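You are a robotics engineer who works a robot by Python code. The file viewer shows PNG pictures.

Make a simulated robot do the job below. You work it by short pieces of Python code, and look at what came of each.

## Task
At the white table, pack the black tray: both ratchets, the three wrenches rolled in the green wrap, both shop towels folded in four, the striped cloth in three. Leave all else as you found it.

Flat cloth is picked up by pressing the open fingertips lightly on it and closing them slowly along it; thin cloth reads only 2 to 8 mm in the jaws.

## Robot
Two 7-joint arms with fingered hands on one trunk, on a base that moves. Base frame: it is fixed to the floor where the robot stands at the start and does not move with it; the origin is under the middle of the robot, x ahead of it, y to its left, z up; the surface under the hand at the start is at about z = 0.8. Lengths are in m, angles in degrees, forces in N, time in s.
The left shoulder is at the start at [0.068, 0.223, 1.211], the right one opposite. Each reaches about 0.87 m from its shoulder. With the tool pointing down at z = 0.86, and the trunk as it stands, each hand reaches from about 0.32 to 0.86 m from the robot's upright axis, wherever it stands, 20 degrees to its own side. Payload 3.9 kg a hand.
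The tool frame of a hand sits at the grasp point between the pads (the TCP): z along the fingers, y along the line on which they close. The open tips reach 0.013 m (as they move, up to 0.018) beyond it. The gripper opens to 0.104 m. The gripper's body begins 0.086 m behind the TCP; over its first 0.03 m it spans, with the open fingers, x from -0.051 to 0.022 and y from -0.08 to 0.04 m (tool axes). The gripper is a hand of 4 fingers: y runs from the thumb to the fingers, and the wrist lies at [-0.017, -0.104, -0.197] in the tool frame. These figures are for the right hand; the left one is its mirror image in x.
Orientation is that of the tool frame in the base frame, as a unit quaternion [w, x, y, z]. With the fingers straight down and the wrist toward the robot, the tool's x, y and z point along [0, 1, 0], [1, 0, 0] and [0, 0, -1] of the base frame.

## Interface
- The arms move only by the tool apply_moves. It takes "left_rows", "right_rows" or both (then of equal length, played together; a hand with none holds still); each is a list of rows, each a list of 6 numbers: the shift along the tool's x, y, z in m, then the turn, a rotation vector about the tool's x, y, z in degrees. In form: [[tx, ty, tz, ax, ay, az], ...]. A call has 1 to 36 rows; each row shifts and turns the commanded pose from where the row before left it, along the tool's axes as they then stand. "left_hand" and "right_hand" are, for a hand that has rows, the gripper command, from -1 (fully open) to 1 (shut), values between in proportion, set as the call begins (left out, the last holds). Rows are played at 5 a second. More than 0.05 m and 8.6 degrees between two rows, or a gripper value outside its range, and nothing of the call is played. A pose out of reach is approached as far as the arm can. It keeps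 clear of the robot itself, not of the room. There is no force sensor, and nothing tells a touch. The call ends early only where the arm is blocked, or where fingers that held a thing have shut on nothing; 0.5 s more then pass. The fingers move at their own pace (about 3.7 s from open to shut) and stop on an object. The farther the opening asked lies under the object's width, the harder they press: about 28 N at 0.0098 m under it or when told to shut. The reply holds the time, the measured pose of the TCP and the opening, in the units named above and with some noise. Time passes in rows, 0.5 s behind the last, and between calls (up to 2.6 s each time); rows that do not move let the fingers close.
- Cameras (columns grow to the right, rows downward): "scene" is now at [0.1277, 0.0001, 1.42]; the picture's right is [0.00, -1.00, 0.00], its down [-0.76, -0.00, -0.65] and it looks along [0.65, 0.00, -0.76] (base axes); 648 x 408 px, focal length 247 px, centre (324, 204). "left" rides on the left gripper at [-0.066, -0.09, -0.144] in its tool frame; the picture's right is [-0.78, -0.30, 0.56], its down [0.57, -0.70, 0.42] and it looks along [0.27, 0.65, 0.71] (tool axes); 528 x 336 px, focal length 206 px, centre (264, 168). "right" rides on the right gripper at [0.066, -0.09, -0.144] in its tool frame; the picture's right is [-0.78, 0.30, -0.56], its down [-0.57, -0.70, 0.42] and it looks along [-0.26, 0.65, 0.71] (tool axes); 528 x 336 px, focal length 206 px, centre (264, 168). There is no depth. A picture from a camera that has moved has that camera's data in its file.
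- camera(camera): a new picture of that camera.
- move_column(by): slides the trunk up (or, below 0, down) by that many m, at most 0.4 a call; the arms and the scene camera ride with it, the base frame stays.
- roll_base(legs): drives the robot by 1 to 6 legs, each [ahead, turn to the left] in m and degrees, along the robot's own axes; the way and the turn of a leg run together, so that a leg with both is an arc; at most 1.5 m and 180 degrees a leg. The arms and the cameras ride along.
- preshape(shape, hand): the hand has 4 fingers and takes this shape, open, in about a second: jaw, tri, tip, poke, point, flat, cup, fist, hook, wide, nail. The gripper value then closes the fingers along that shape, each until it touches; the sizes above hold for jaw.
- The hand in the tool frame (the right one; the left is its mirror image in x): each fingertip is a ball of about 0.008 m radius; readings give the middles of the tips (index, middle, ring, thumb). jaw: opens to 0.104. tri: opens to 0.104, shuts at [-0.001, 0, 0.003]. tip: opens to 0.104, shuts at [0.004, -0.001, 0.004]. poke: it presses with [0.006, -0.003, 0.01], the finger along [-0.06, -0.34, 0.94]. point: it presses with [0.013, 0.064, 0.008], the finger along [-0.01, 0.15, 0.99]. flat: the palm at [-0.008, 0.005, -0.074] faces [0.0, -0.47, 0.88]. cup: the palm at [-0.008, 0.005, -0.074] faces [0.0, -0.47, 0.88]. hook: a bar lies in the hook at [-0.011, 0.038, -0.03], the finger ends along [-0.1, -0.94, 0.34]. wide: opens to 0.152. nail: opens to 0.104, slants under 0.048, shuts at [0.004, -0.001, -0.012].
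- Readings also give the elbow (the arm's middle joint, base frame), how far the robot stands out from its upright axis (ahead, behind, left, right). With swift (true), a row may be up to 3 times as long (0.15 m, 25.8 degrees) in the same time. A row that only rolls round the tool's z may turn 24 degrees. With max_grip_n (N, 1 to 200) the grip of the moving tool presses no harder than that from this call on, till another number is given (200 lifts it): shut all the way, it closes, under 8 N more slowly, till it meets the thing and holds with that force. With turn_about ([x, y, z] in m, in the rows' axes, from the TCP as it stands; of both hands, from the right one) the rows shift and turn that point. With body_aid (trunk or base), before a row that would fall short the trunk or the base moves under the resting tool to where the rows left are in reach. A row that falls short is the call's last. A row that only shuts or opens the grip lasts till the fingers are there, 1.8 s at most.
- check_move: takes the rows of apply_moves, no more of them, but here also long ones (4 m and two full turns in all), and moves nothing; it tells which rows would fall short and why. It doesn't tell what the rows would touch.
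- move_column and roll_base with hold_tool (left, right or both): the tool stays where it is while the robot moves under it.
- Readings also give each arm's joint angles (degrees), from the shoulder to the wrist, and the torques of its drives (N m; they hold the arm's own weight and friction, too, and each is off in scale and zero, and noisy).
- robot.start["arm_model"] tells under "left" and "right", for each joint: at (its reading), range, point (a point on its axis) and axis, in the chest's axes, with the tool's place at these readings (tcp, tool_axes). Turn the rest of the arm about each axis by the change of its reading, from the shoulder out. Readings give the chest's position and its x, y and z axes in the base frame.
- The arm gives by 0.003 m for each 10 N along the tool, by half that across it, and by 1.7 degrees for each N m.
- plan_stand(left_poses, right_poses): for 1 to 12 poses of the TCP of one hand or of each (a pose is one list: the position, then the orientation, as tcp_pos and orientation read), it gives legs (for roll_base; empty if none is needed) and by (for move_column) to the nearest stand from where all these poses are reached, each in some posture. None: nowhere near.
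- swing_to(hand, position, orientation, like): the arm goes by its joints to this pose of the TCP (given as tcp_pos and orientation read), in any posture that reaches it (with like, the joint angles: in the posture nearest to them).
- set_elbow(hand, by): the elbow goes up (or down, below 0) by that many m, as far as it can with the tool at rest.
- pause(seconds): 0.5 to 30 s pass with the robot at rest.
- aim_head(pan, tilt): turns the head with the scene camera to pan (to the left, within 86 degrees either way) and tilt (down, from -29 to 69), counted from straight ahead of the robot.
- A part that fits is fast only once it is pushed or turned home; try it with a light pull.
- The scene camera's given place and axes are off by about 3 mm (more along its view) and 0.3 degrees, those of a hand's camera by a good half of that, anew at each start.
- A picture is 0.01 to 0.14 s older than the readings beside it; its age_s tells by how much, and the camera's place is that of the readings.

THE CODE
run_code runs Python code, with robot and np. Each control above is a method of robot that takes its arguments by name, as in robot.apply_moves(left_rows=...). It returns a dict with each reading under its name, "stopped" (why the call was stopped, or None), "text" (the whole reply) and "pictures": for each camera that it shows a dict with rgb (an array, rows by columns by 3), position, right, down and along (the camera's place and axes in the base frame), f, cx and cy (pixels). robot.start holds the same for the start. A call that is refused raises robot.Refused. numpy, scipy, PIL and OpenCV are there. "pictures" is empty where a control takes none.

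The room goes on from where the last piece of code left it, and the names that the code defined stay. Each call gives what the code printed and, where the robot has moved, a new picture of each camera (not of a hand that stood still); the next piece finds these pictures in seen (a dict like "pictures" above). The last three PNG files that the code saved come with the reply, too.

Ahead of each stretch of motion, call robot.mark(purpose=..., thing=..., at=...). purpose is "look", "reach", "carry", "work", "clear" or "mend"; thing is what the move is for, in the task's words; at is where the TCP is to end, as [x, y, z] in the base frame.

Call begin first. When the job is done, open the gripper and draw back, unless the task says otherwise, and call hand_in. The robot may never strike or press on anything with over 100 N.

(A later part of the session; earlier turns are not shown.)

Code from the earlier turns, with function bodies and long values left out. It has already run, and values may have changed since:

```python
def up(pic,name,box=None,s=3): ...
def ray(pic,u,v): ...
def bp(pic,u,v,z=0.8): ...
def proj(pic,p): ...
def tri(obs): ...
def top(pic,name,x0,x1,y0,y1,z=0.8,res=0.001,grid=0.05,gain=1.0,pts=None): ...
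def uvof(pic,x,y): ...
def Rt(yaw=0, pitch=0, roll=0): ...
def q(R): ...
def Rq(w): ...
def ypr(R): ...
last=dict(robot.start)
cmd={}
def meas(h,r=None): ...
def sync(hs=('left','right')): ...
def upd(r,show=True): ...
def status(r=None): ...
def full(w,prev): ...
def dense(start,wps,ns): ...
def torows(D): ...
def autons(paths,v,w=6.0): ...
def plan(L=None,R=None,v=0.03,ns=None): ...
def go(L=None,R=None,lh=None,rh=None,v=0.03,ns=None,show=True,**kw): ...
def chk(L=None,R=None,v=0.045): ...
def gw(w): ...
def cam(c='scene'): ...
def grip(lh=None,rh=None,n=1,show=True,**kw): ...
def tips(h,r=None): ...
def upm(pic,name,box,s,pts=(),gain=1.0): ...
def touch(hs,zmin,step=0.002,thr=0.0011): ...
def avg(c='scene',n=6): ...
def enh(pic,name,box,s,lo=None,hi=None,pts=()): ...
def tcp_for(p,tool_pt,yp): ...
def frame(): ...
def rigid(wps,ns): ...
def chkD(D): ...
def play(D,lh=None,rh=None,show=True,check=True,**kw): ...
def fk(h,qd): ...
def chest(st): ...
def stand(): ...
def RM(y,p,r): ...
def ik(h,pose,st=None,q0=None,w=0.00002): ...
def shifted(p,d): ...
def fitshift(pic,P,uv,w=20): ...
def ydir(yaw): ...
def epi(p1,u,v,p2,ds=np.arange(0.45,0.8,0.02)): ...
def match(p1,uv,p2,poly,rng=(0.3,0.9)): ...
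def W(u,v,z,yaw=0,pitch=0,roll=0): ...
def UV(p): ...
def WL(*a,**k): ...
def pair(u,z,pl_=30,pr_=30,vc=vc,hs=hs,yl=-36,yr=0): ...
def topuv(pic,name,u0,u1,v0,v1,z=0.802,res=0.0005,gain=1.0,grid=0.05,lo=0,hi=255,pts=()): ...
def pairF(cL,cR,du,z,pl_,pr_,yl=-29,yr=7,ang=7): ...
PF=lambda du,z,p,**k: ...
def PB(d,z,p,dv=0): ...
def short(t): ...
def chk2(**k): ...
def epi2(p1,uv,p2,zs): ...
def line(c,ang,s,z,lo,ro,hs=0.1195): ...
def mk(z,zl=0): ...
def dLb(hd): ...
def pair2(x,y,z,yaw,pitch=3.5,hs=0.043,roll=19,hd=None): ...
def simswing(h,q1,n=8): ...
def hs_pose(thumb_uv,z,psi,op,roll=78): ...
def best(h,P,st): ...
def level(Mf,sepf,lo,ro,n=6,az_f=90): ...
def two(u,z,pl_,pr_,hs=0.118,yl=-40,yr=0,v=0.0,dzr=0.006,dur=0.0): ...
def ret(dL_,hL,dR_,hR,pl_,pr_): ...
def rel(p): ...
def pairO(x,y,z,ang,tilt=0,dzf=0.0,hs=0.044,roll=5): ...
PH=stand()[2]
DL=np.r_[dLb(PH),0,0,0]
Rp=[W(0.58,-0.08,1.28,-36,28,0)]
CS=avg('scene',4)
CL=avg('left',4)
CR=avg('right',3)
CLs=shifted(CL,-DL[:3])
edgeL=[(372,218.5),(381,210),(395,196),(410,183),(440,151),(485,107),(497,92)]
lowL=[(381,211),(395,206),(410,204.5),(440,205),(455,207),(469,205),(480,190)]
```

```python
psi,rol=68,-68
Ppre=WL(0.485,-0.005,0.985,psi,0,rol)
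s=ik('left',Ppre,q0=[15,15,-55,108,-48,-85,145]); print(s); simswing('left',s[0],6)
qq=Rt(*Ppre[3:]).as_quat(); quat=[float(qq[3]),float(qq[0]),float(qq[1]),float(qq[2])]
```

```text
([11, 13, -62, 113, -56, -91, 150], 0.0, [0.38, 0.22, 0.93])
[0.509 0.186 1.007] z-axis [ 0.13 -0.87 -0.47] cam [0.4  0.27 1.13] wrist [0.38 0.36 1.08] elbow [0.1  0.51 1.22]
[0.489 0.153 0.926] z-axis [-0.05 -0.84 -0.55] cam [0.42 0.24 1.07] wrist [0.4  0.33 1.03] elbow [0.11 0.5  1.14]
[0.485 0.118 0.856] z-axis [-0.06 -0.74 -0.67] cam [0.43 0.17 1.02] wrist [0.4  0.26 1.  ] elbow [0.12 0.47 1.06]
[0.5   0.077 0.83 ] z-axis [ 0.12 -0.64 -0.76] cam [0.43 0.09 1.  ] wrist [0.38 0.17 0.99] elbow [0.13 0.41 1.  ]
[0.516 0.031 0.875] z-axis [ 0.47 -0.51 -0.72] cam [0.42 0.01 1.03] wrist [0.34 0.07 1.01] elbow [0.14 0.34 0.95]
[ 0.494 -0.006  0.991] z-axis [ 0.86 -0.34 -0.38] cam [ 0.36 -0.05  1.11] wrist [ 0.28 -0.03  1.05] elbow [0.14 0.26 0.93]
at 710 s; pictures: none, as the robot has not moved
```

```python
robot.mark(purpose='reach',thing='striped cloth, second corner',at=[float(x) for x in Ppre[:3]])
s=ik('left',Ppre,q0=[25,25,-68,112,-45,-95,160]); print(s)
try:
    r=robot.swing_to(hand='left',position=[float(x) for x in Ppre[:3]],orientation=quat,like=s[0]); upd(r,False); sync(['left']); status(r); print(r['stopped'])
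except robot.Refused as e: print('refused',e)
CS2=avg('scene',4); CL2=avg('left',4)
upm(CL2,'/tmp/b.png',(230,110,440,300),5,gain=1.4,pts=list(tips('left')))
upm(CS2,'/tmp/a.png',(290,140,410,260),8,gain=1.5,pts=[x-DL[:3] for x in tips('left')])
```

```text
([23, 21, -70, 115, -45, -101, 159], 0.0, [0.44, 0.25, 0.96])
left pos [ 0.7387 -0.036   0.993 ] ypr [ 69.4   0.2 -68.1] err mm [0. 0. 0.] w 0.0442 tri q [97, 25, -102, 117, -149, 111, 29]
right pos [ 0.8257 -0.1106  1.2792] ypr [-34.4  28.   -0.1] err mm [ 0.7  0.2 -0.8] w 0.0 tri q [109, 53, -79, 115, 56, -115, 108]
t 715.4 base [0.2435, -0.0431, 1.3] chest z 1.2096
None
at 715 s; pictures: scene, left, b.png, a.png
```

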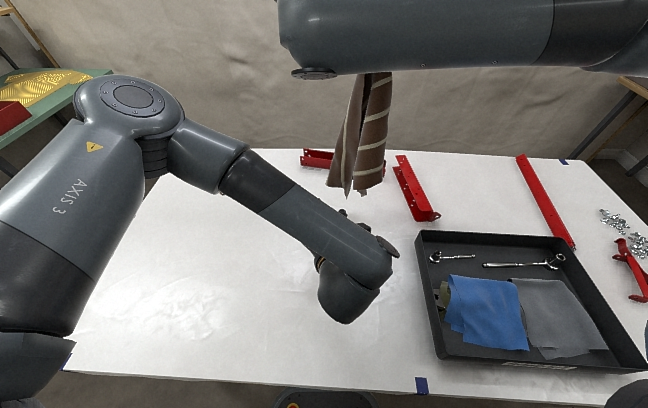

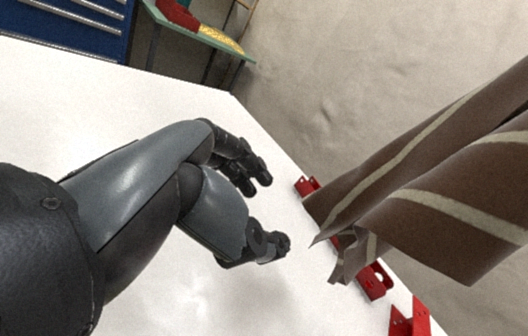

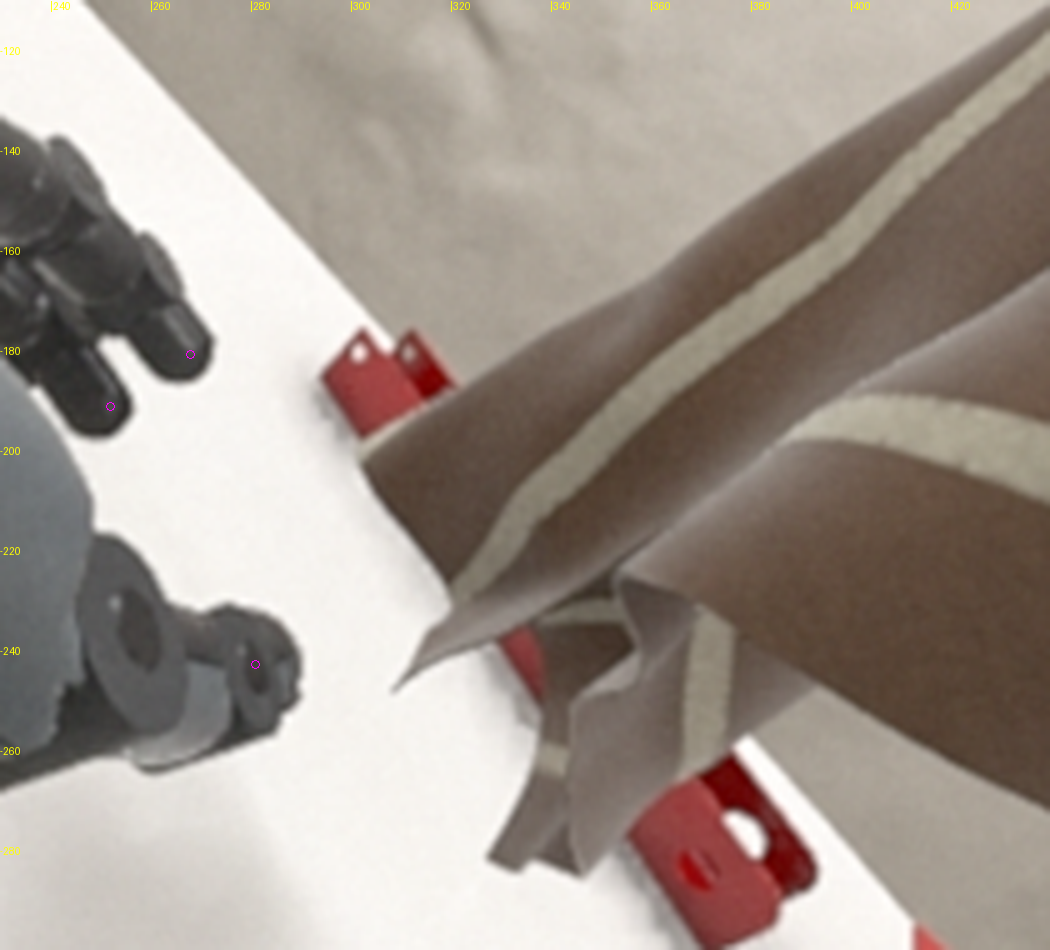

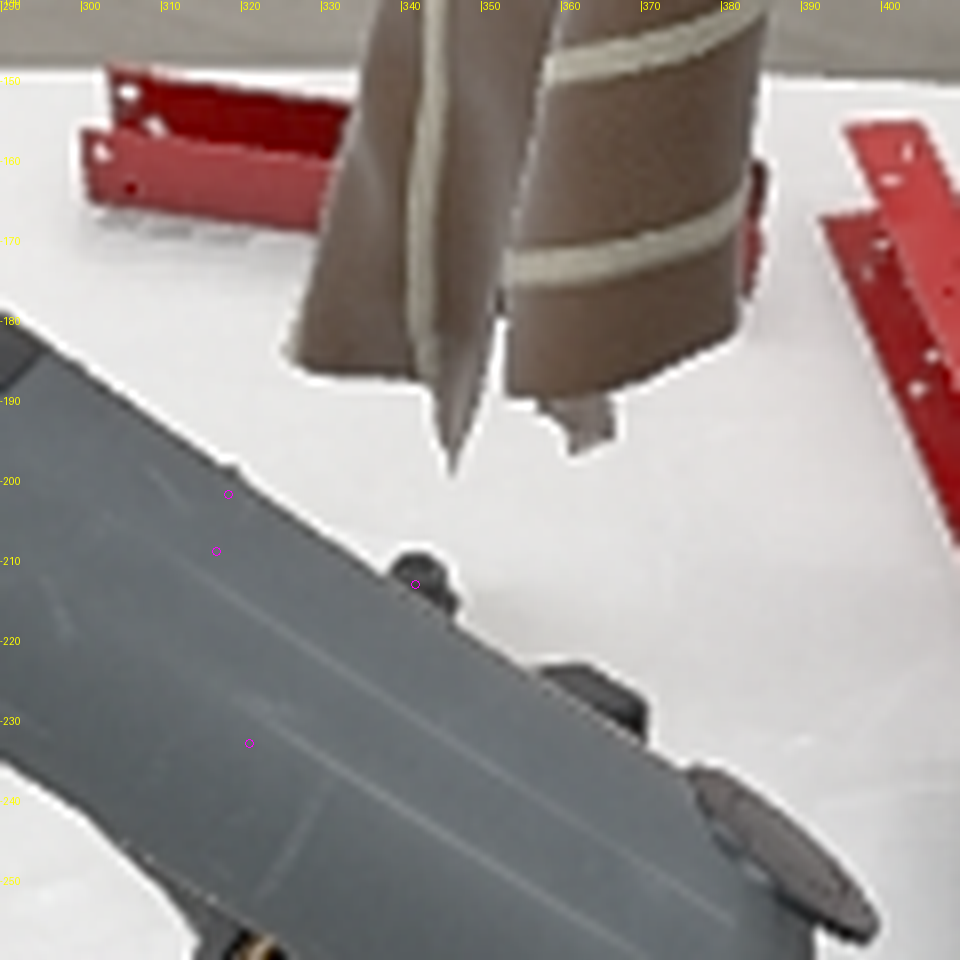

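```python
Pg=WL(0.570,-0.050,0.966,68,0,-68)
print('grasp',chk2(L=[WL(0.52,-0.045,0.968,68,0,-68),Pg]))
ql=last['left_joint angles']
def uvp(c,ang,a,b): return np.array(c)+a*np.array([np.cos(np.radians(ang)),np.sin(np.radians(ang))])+b*np.array([np.cos(np.radians(ang-90)),np.sin(np.radians(ang-90))])
st=stand()
for al,c in ((65,(0.50,0.06)),(55,(0.51,0.06))):
    print('alpha',al,'corners',[np.round(uvp(c,al,a,b),2).tolist() for a in (-0.185,0.185) for b in (-0.145,0.145)])
    for z,b,pit in ((1.09,0.15,15),(0.82,-0.115,20)):
        l=uvp(c,al,0.165,b); r_=uvp(c,al,-0.145,b)
        for yl in (al-90,al-60):
            print('  lay L',np.round(l,2),z,yl,ik('left',WL(*l,z,yl,pit,0),q0=[70,50,-70,110,-130,70,-110]))
        print('  lay R',np.round(r_,2),z,ik('right',W(*r_,z,al-44,pit-10,0),q0=[40,50,-40,120,30,-70,40]))
    for a in (-0.062,0.062):
        l=uvp(c,al,a,-0.115); r_=uvp(c,al,a,0.115)
        print('  pinch',a,np.round(l,2),np.round(r_,2),ik('left',WL(*l,0.812,al,2.5,0),q0=[80,30,-90,110,10,-100,130]),best('right',W(*r_,0.812,al,2.5,0),st))
```

```text
grasp every row is in reach
alpha 65 corners [[0.29, -0.05], [0.55, -0.17], [0.45, 0.29], [0.71, 0.17]]
  lay L [0.71 0.15] 1.09 -25 ([80, 66, -72, 78, -90, 39, -172], 3.9, [0.53, 0.38, 1.26])
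  lay L [0.71 0.15] 1.09 5 ([79, 59, -62, 85, -127, 64, -126], 0.0, [0.56, 0.36, 1.25])
  lay R [ 0.57 -0.13] 1.09 ([42, 55, -28, 125, 52, -83, 39], 0.0, [0.51, -0.46, 1.11])
  lay L [0.47 0.26] 0.82 -25 ([10, 89, -41, 118, -164, 11, -118], 0.0, [0.35, 0.47, 1.19])
  lay L [0.47 0.26] 0.82 5 ([-24, 20, 4, 124, -164, 43, -172], 2.6, [0.21, 0.28, 0.95])
  lay R [ 0.33 -0.02] 0.82 ([2, 45, -72, 133, -28, -66, 66], 0.0, [0.34, -0.45, 0.99])
  pinch -0.062 [0.37 0.05] [ 0.58 -0.04] ([63, 32, -97, 121, 50, -115, 172], 4.2, [0.58, 0.27, 1.1]) ([38, 40, -52, 95, 65, -50, -18], 0.0, [0.52, -0.41, 1.04])
  pinch 0.062 [0.42 0.16] [0.63 0.07] ([49, 51, -87, 125, 34, -111, 153], 0.0, [0.52, 0.36, 1.1]) ([58, 24, -68, 71, 72, -41, -13], 0.0, [0.59, -0.3, 1.08])
alpha 55 corners [[0.29, -0.01], [0.52, -0.17], [0.5, 0.29], [0.73, 0.13]]
  lay L [0.73 0.11] 1.09 -35 ([85, 61, -78, 75, -90, 35, -172], 31.4, [0.55, 0.35, 1.27])
  lay L [0.73 0.11] 1.09 -5 ([79, 54, -61, 77, -122, 57, -139], 0.0, [0.57, 0.34, 1.24])
  lay R [ 0.55 -0.14] 1.09 ([39, 55, -27, 131, 45, -90, 50], 0.0, [0.51, -0.47, 1.1])
  lay L [0.51 0.26] 0.82 -35 ([50, 88, -83, 105, -156, -5, -122], 0.0, [0.42, 0.46, 1.22])
  lay L [0.51 0.26] 0.82 -5 ([-1, 68, -23, 116, -164, 35, -126], 0.1, [0.33, 0.45, 1.09])
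  lay R [0.33 0.01] 0.82 ([8, 36, -79, 128, -31, -80, 76], 0.0, [0.37, -0.41, 0.96])
  pinch -0.062 [0.38 0.08] [ 0.57 -0.06] ([56, 37, -95, 125, 36, -115, 159], 0.0, [0.56, 0.3, 1.09]) ([33, 42, -52, 101, 53, -49, -2], 0.0, [0.5, -0.42, 1.04])
  pinch 0.062 [0.45 0.18] [0.64 0.04] ([54, 55, -91, 124, 31, -101, 144], 0.0, [0.52, 0.38, 1.13]) ([52, 25, -62, 75, 58, -43, 0], 0.0, [0.57, -0.32, 1.06])
at 715 s; pictures: scene
```

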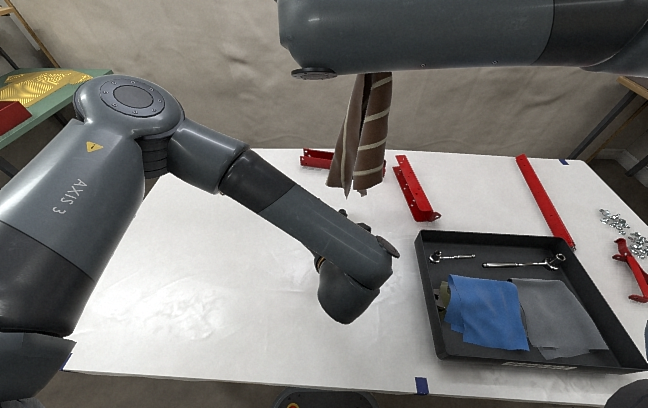

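```python
p_,e_=tri([(CL,372,218.5),(CL2,308.5,248)]); print(np.round(UV(p_-DL[:3]),3),e_)
p2,e_=tri([(CL,354,200),(CL2,321,229)]); print(np.round(UV(p2-DL[:3]),3),e_)
k=UV(p_-DL[:3])
Pg=WL(k[0]+0.019,k[1]-0.001,k[2]+0.021,68,0,-68)
robot.mark(purpose='reach',thing='striped cloth, second corner',at=[float(x) for x in Pg[:3]])
r=go(L=[WL(0.52,k[1]+0.003,k[2]+0.024,68,0,-68),Pg],lh=gw(0.036),ns=[4,4])
CL3=avg('left',4); CS3=avg('scene',3)
upm(CL3,'/tmp/b.png',(220,140,360,290),6.5,gain=1.4,pts=list(tips('left')))
upm(CS3,'/tmp/a.png',(310,150,390,230),10,gain=1.5)
```

```text
[ 0.548 -0.05   0.946] [array([ 0. , -0.3]), array([-0.4,  0.3])]
[ 0.591 -0.042  0.946] [array([ 0.3, -1. ]), array([-1.2,  0.8])]
left pos [ 0.8212 -0.0808  0.975 ] ypr [ 68.9  -0.4 -67.8] err mm [-0.5 -0.6  0. ] w 0.035 tri q [106, 14, -111, 95, -140, 93, 30]
right pos [ 0.8257 -0.1107  1.2792] ypr [-34.4  28.   -0.1] err mm [ 0.7  0.1 -0.8] w 0.0 tri q [109, 53, -79, 115, 56, -115, 108]
t 717.4 base [0.2435, -0.0431, 1.3] chest z 1.2091
at 719 s; pictures: scene, left, b.png, a.png
```

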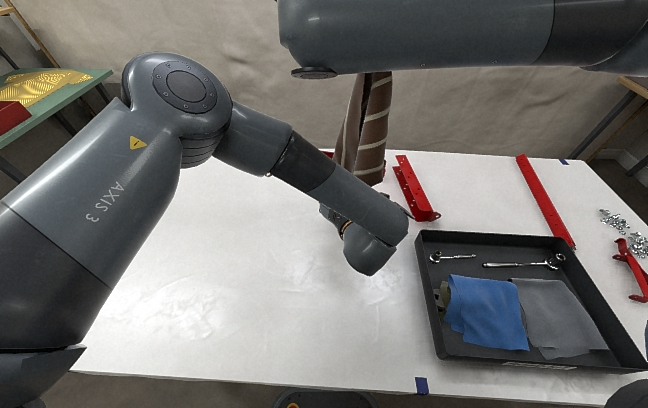

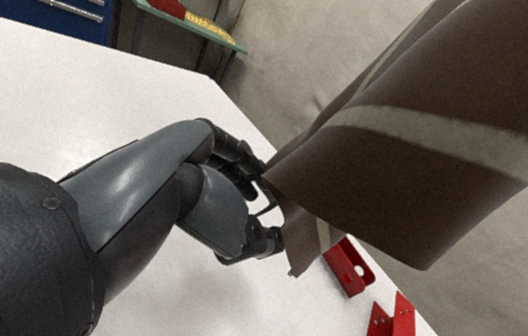

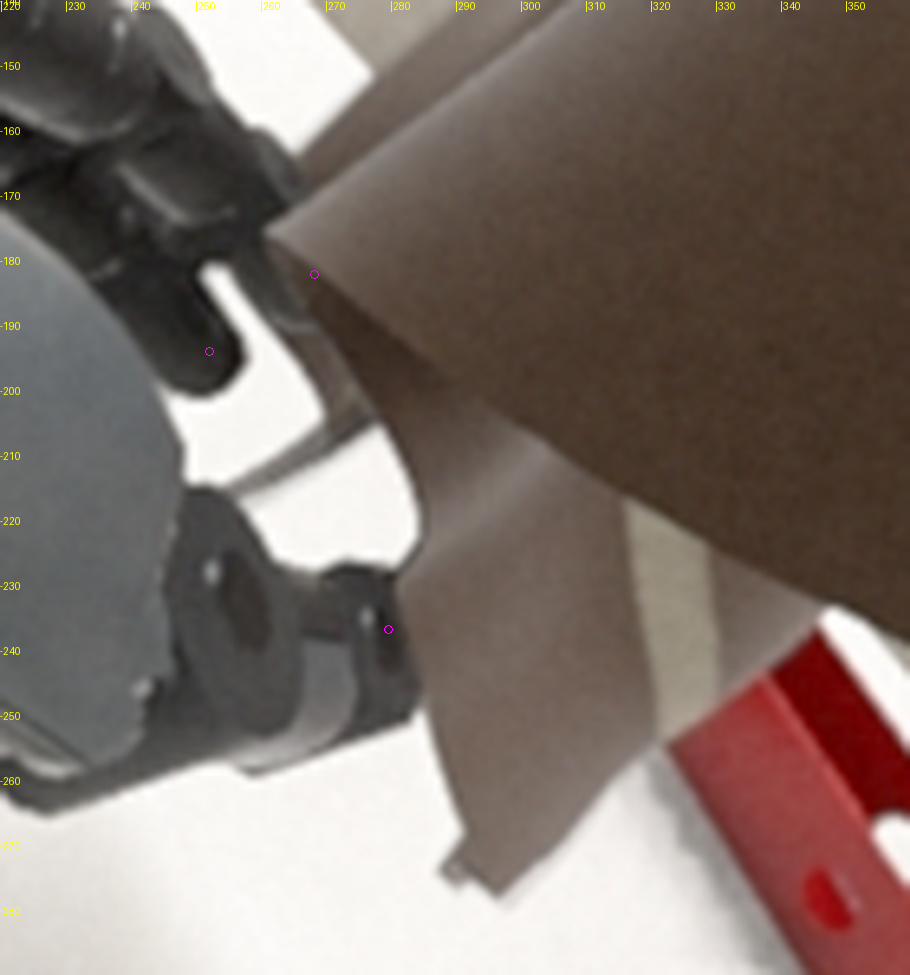

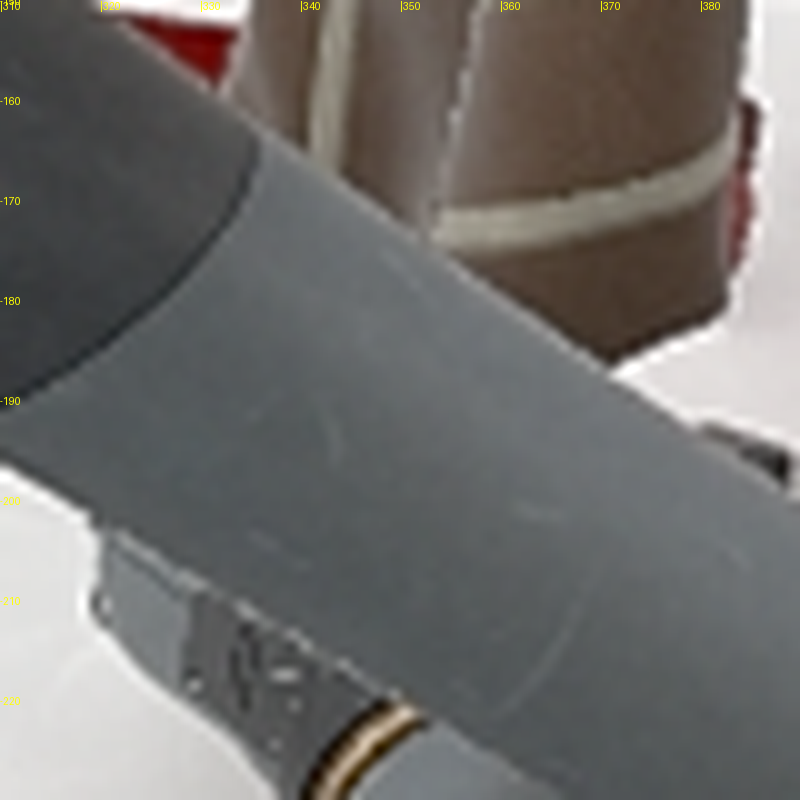

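```python
for n,a,b in [('kink1',(344,250),(281,229)),('kink2',(357,243),(284.5,221)),('low',(346,285),(296,278)),('lobe tip',(353,225),(260.5,175.5)),('K',(308.5,248),(255,215.5))]:
    p_,e_=tri([(CL2,*a),(CL3,*b)]); print(n,np.round(UV(p_-DL[:3]),3),e_)
print(np.round([UV(x-DL[:3]) for x in tips('left')],3))
```

```text
kink1 [ 0.559 -0.073  0.973] [array([-0. ,  0.4]), array([ 0.1, -0.5])]
kink2 [ 0.539 -0.073  0.999] [array([-0.3,  2.5]), array([ 0.8, -3.4])]
low [ 0.594 -0.11   0.922] [array([0.1, 0.9]), array([-0. , -1.1])]
lobe tip [ 0.508 -0.056  1.025] [array([ 0.6, -1.2]), array([-0.9,  1.8])]
K [ 0.571 -0.047  0.937] [array([ 2.5, -5.5]), array([-3.6,  6.8])]
[[ 0.583 -0.03   0.974]
 [ 0.576 -0.028  0.955]
 [ 0.508 -0.035  0.959]
 [ 0.559 -0.077  0.967]]
at 719 s; pictures: none, as the robot has not moved
```

```python
Pc=WL(0.569,-0.046,0.965,68,0,-68)
robot.mark(purpose='work',thing='pinch the second corner of the striped cloth',at=[float(x) for x in Pc[:3]])
r=go(L=[Pc,Pc],ns=[4,6],lh=1.0)
ft=np.array(last['left_fingertips']); print(ft[0,1]-ft[3,1])
CL4=avg('left',4)
upm(CL4,'/tmp/b.png',(220,140,360,290),6.5,gain=1.6,pts=list(tips('left')))
```

```text
left pos [ 0.8236 -0.0757  0.9725] ypr [ 68.9  -0.4 -68. ] err mm [ 0.3 -0.8 -0.5] w 0.0 tri q [106, 14, -111, 95, -140, 92, 30]
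right pos [ 0.8262 -0.11    1.2788] ypr [-34.4  28.   -0.2] err mm [ 1.2  0.8 -1.2] w 0.0 tri q [109, 53, -79, 115, 56, -115, 108]
t 721.1 base [0.2435, -0.0431, 1.3] chest z 1.209
0.0089
at 724 s; pictures: scene, left, b.png
```

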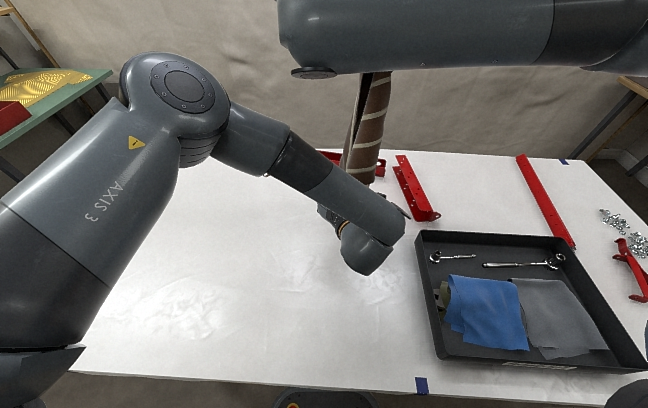

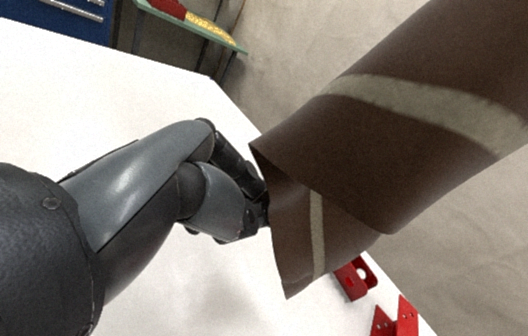

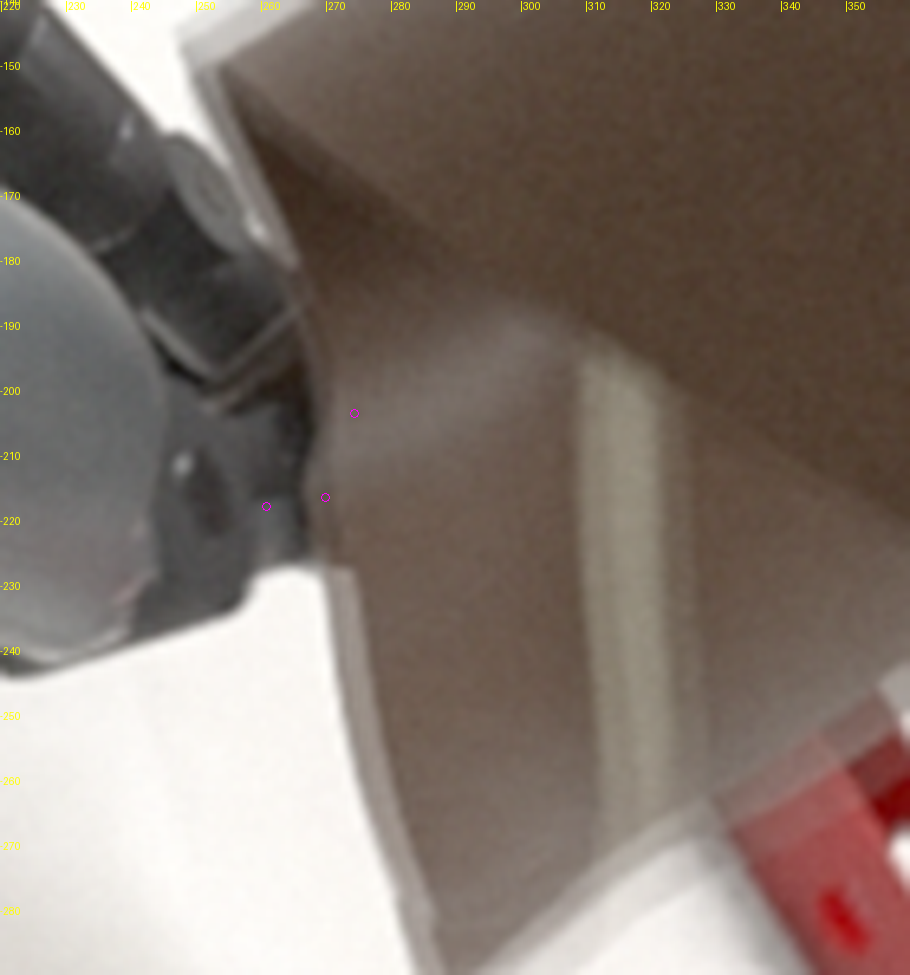

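```python
Ls,Rs,d0=level((0.63,-0.01,1.125),0.316,(0,15,0),(16,12,0),n=6,az_f=60); print(d0)
print(chk2(L=Ls,R=Rs))
robot.mark(purpose='work',thing='spread the striped cloth between both hands',at=[float(x) for x in Rs[-1][:3]])
r=go(L=Ls,R=Rs,v=0.018)
for h in ('left','right'):
    ft=np.array(last[h+'_fingertips']); print(h,ft[0,1]-ft[3,1],last[h+'_elbow'])
```

```text
0.317020504068743
every row is in reach
left pos [0.9601 0.0999 1.1326] ypr [ 1.3 14.7 -0.3] err mm [ 0.5 -1.  -0.4] w 0.0 tri q [123, 55, -122, 80, -91, 36, -123]
right pos [ 0.7971 -0.1781  1.1242] ypr [17.1 12.   0.2] err mm [-0.4  0.2 -0.8] w 0.0 tri q [86, 93, -80, 138, 57, -51, 67]
t 732.0 base [0.2435, -0.0431, 1.2] chest z 1.2093
left 0.0036999999999999997 [0.537, 0.2949, 1.4009]
right 0.0158 [0.448, -0.514, 1.3069]
at 733 s; pictures: scene, right, left
```

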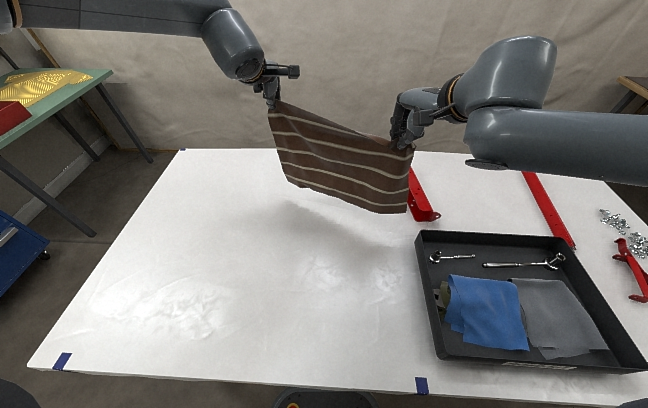

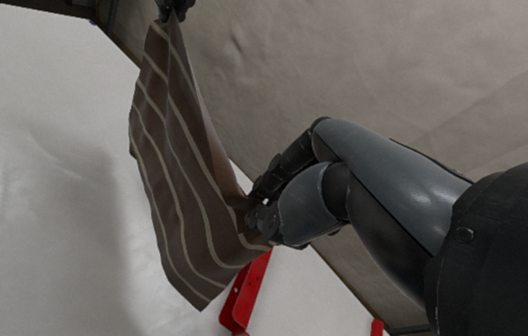

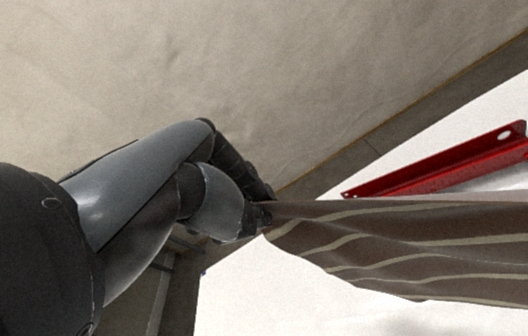

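```python
CS5=avg('scene',3); CR5=avg('right',3); CL5=avg('left',3)
upm(CS5,'/tmp/a.png',(220,60,450,260),4.3,gain=1.5)
upm(CR5,'/tmp/b.png',(0,20,330,336),3,gain=2.0)
upm(CL5,'/tmp/c.png',(200,20,528,336),3,gain=1.4)
```

```text
at 734 s; pictures: a.png, b.png, c.png
```

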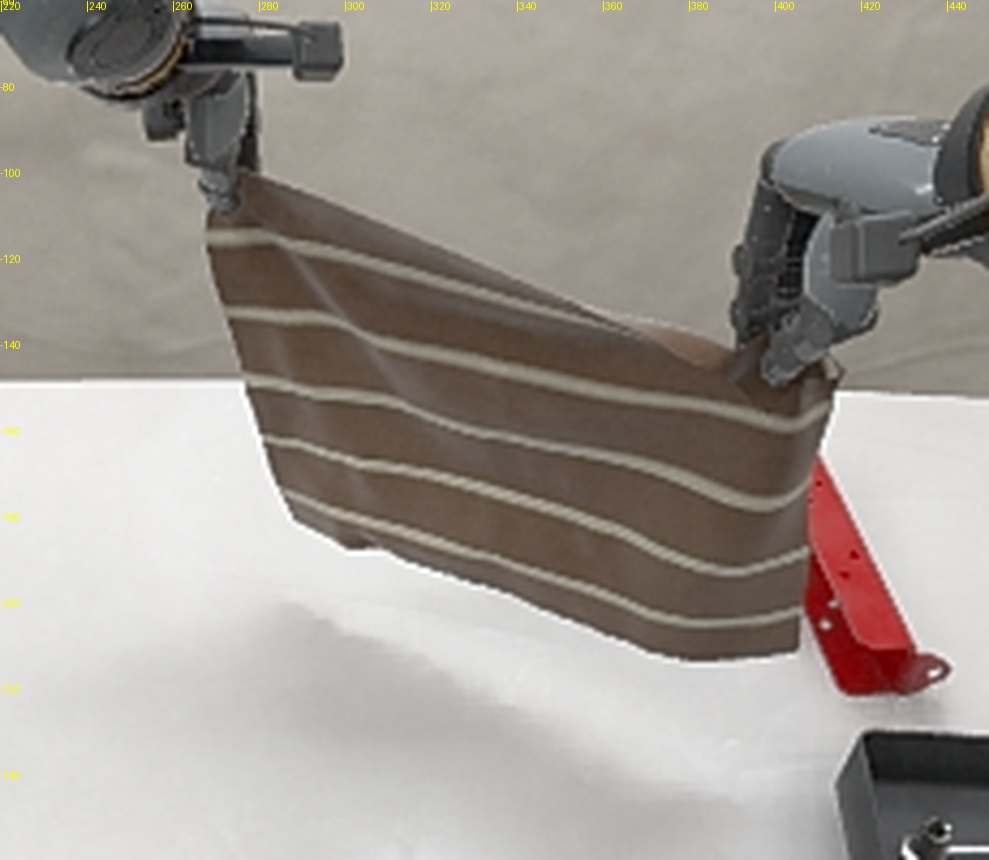

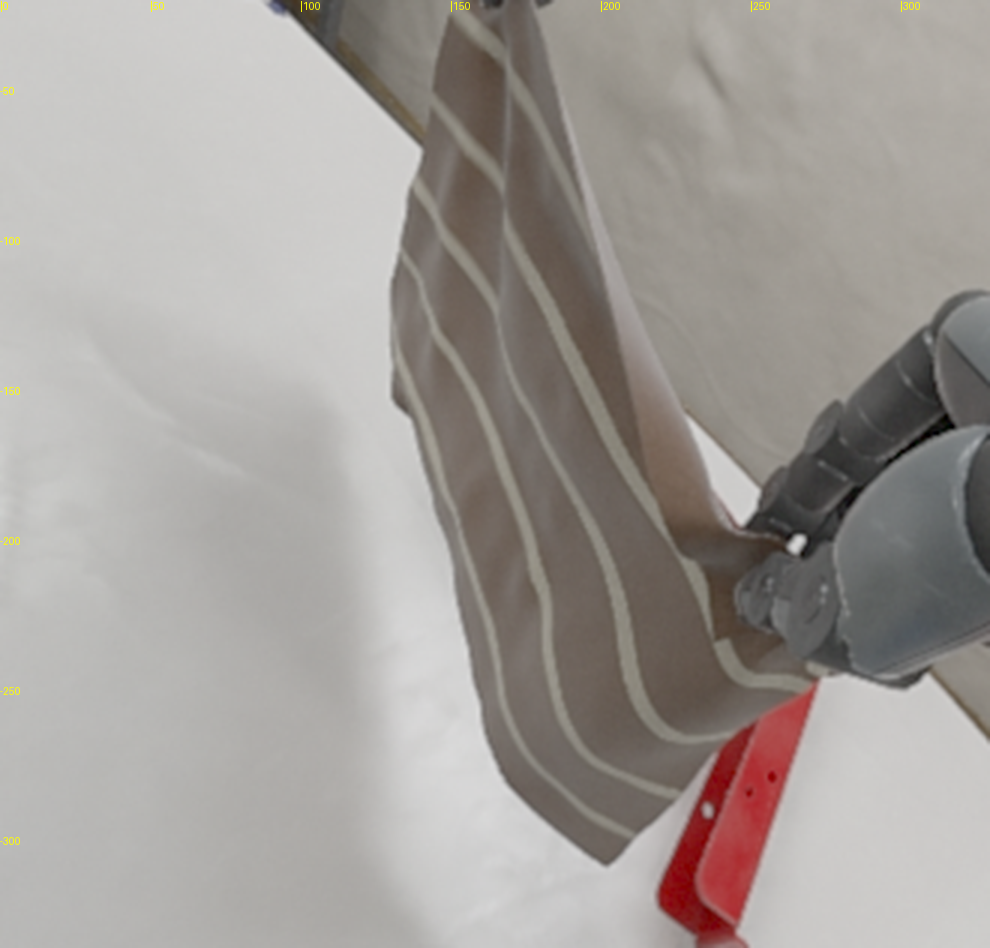

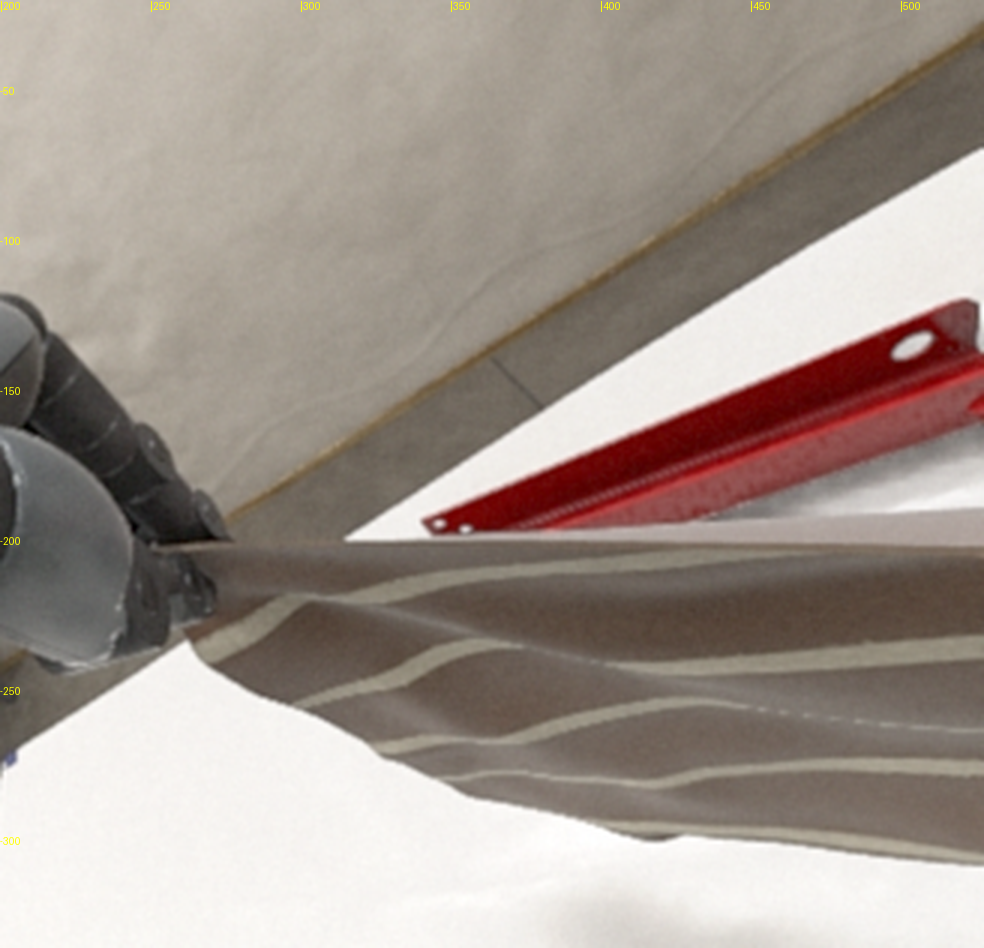

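```python
for n,a,b in [('BR',(405,211),(202,308)),('BL',(288,180),(131,152))]:
    p_,e_=tri([(CS5,*a),(CR5,*b)]); print(n,np.round(UV(p_),3),e_)
def lay(s,z,pl_,pr_,yl=0,yr=16,M0=(0.665,-0.01),al=60,hs=0.158,dl_=0.012):
    d=np.array([np.cos(np.radians(al+90)),np.sin(np.radians(al+90))]); e=np.array([np.cos(np.radians(al)),np.sin(np.radians(al))])
    m=np.array(M0)+s*d
    return WL(*(m+hs*e+dl_*d),z,yl,pl_,0),W(*(m-hs*e),z-0.004,yr,pr_,0)
wp=[(0.0,1.10,12,10),(0.012,1.062,14,10),(0.05,1.04,16,10),(0.11,0.99,20,10),(0.18,0.92,24,8),(0.235,0.865,26,6),(0.27,0.828,26,4)]
Ls,Rs=[list(x) for x in zip(*[lay(*w) for w in wp])]
print(chk2(L=Ls,R=Rs)); print(np.round(Ls[-1],3),np.round(Rs[-1],3))
```

```text
BR [ 0.552 -0.213  0.899] [array([-0.3, -0.1]), array([0.3, 0.5])]
BL [0.718 0.116 0.831] [array([3.6, 4.7]), array([ 1.4, -8.4])]
every row is in reach
[ 0.748  0.237  0.836  1.2   26.     0.   ] [ 0.596 -0.047  0.824 17.2    4.     0.   ]
at 734 s; pictures: scene
```

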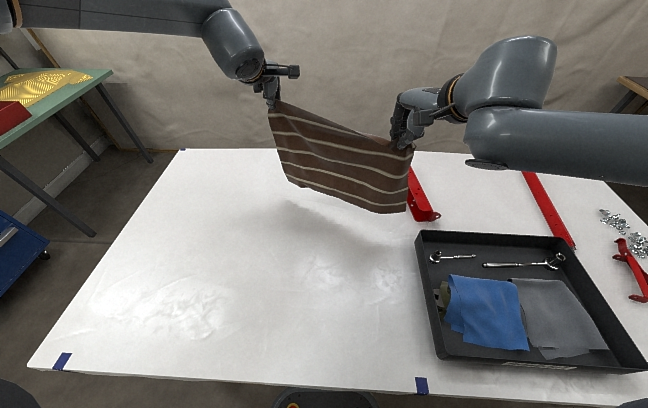

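```python
wp=[(0.0,1.08,12,10),(0.012,1.04,14,10),(0.05,1.018,16,10),(0.11,0.968,20,10),(0.175,0.905,24,8),(0.225,0.858,26,6),(0.262,0.826,26,4)]
Ls,Rs=[list(x) for x in zip(*[lay(*w,M0=(0.66,0.0)) for w in wp])]
for i,dz in enumerate((0.012,0.012,0.012,0.008,0.005,0.002,0)): Rs[i][2]-=dz
robot.mark(purpose='work',thing='lay the striped cloth flat on the table',at=[float(x) for x in Rs[-1][:3]])
r=go(L=Ls,R=Rs,v=0.016)
CS6=avg('scene',4); CR6=avg('right',3); CL6=avg('left',3)
topuv(CS6,'/tmp/a.png',0.26,0.80,-0.24,0.36,z=0.802,res=0.0006)
upm(CR6,'/tmp/b.png',(100,60,400,336),3,gain=2.0)
upm(CL6,'/tmp/c.png',(200,100,528,336),3,gain=1.4)
```

```text
left pos [0.7498 0.2437 0.8327] ypr [ 1.2 25.8 -0.2] err mm [ 0.5  0.2 -1.3] w 0.0 tri q [-18, 40, -2, 118, -164, 33, -156]
right pos [ 0.5971 -0.0412  0.8219] ypr [17.3  4.2  0.3] err mm [-0.5  0.2 -0.1] w 0.0 tri q [49, 49, -104, 134, -6, -78, 102]
t 740.9 base [0.2435, -0.0431, 1.3] chest z 1.21
at 742 s; pictures: scene, right, left, a.png, b.png, c.png
```

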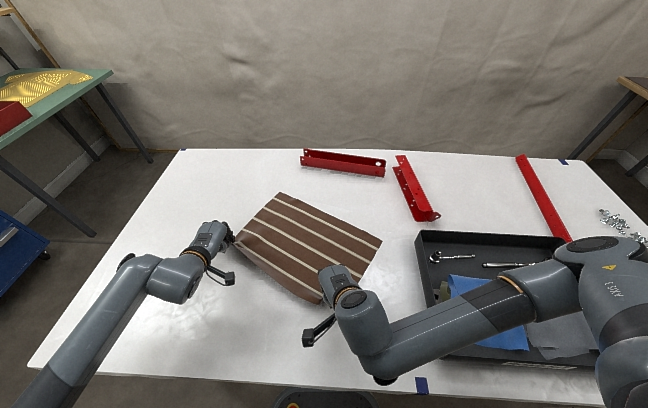

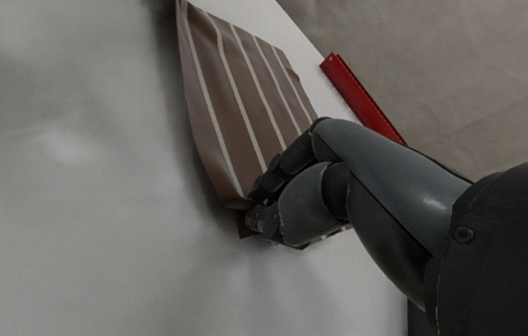

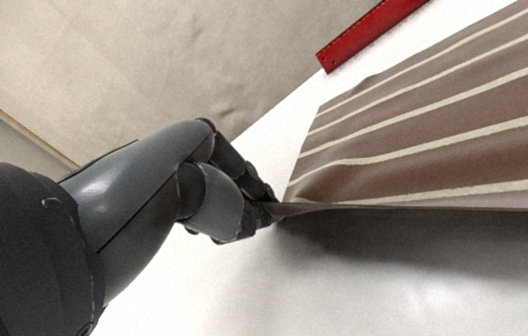

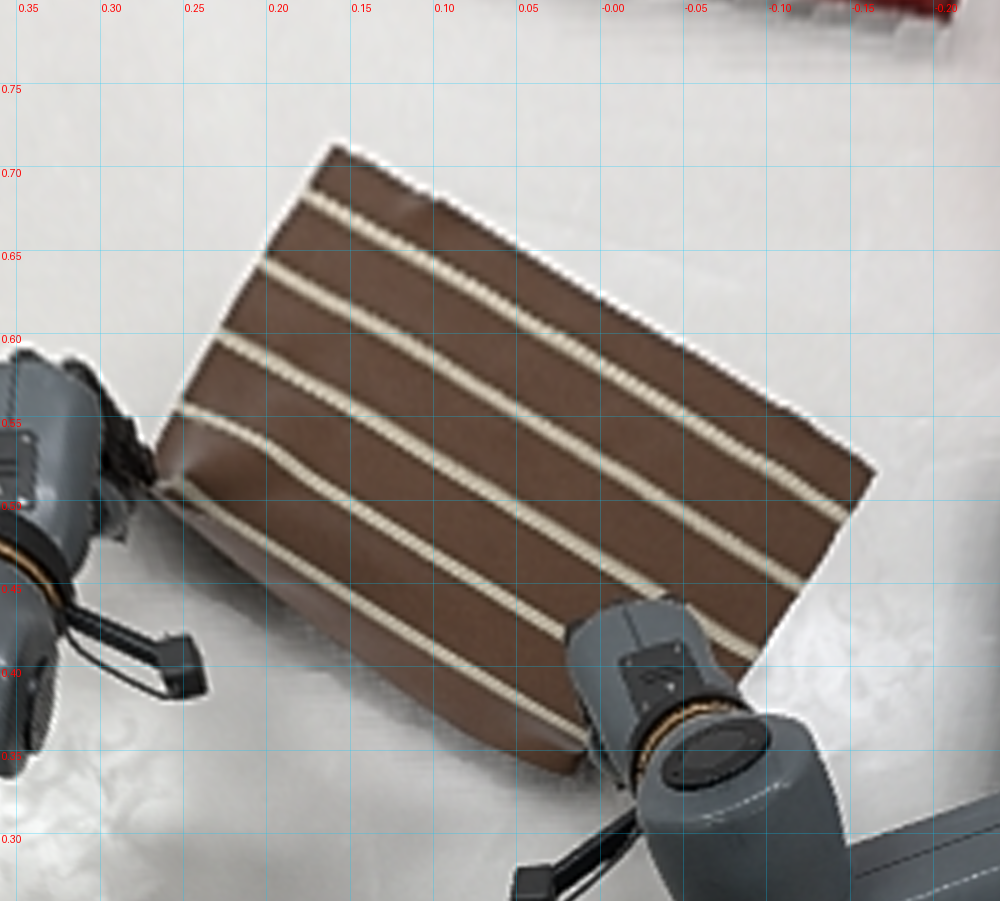

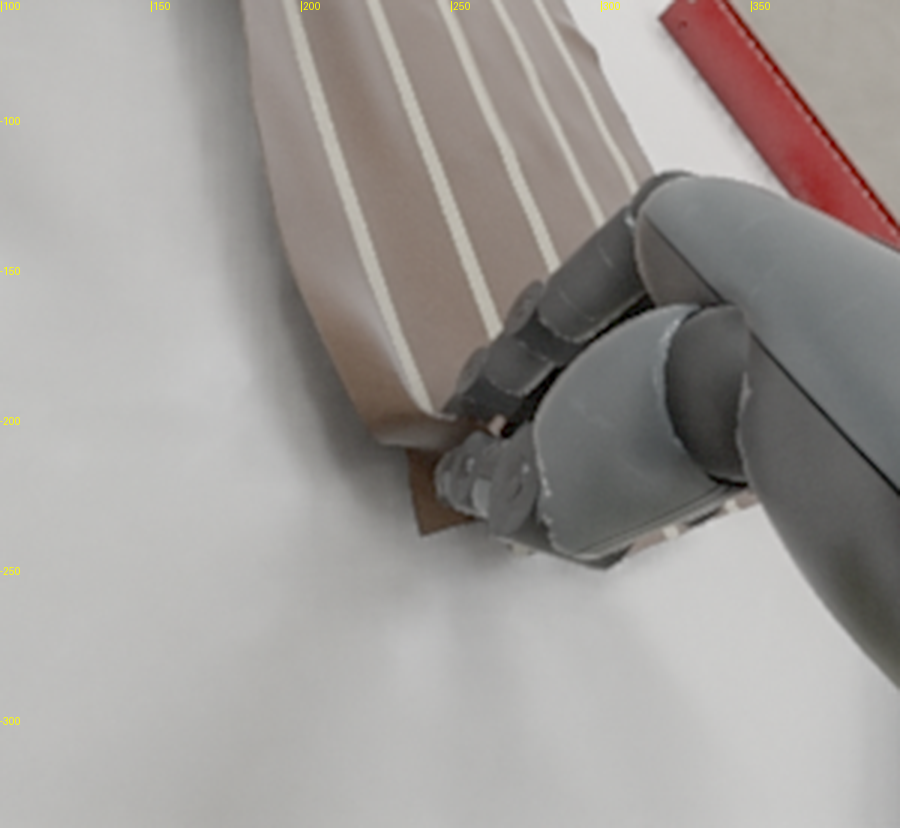

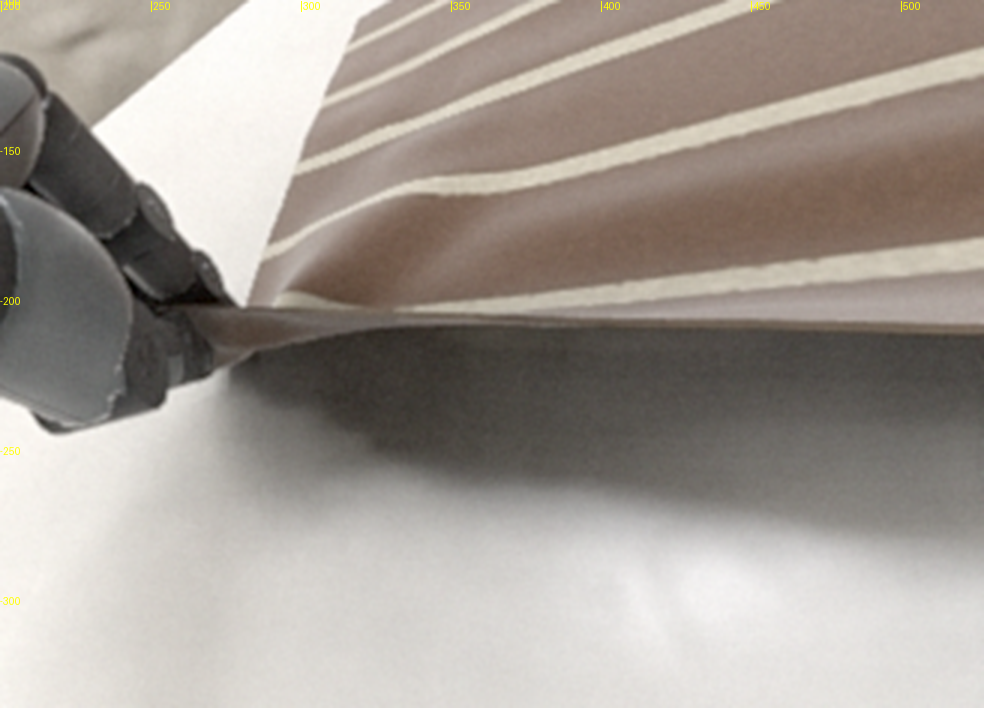

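```python
robot.mark(purpose='clear',thing='let go of the striped cloth corners',at=[float(x) for x in cmd['right'][:2]]+[0.85])
c=cmd['right'].copy(); c[2]=0.8125; c[4]=2.5
r=go(R=[list(c)],ns=[2],show=False)
touch(['right'],0.805,step=0.0015,thr=0.0008)
c=cmd['right'].copy(); yv=np.array([np.cos(np.radians(c[3])),np.sin(np.radians(c[3]))])
a=c.copy(); a[:2]-=0.018*yv; b=a.copy(); b[2]+=0.035
l=cmd['left'].copy(); dv=np.array([np.cos(np.radians(PH+150)),np.sin(np.radians(PH+150))])
l1=l.copy(); l1[:2]+=0.008*dv; l1[2]=0.829; l1[4]=20
l2=l.copy(); l2[:2]+=0.04*dv; l2[2]=0.826; l2[4]=14; l2[3]+=4
l3=l2.copy(); l3[:2]+=0.01*dv; l3[2]=0.862; l3[3]+=5
print(chk2(L=[list(l1),list(l2),list(l3)],R=[list(a),list(a),list(b)]))
r=go(L=[list(l1),list(l2),list(l3)],R=[list(a),list(a),list(b)],ns=[7,4,3],lh=gw(0.022),rh=gw(0.036))
CS7=avg('scene',5); CR7=avg('right',3); CL7=avg('left',3)
topuv(CS7,'/tmp/a.png',0.26,0.80,-0.24,0.36,z=0.802,res=0.0006)
```

```text
right cmd z 0.8110 err 2.4 mm
every row is in reach
left pos [0.7057 0.2672 0.8616] ypr [ 9.9 14.   0.1] err mm [ 0.2 -0.4 -0.4] w 0.0227 tri q [-20, 46, 4, 128, -159, 55, -147]
right pos [ 0.5794 -0.0465  0.8456] ypr [17.4  2.3  0.3] err mm [-1.1  0.2 -0.4] w 0.0364 tri q [50, 51, -104, 140, -4, -82, 100]
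t 746.7 base [0.2435, -0.0431, 1.2] chest z 1.2099
at 747 s; pictures: scene, right, left, a.png
```

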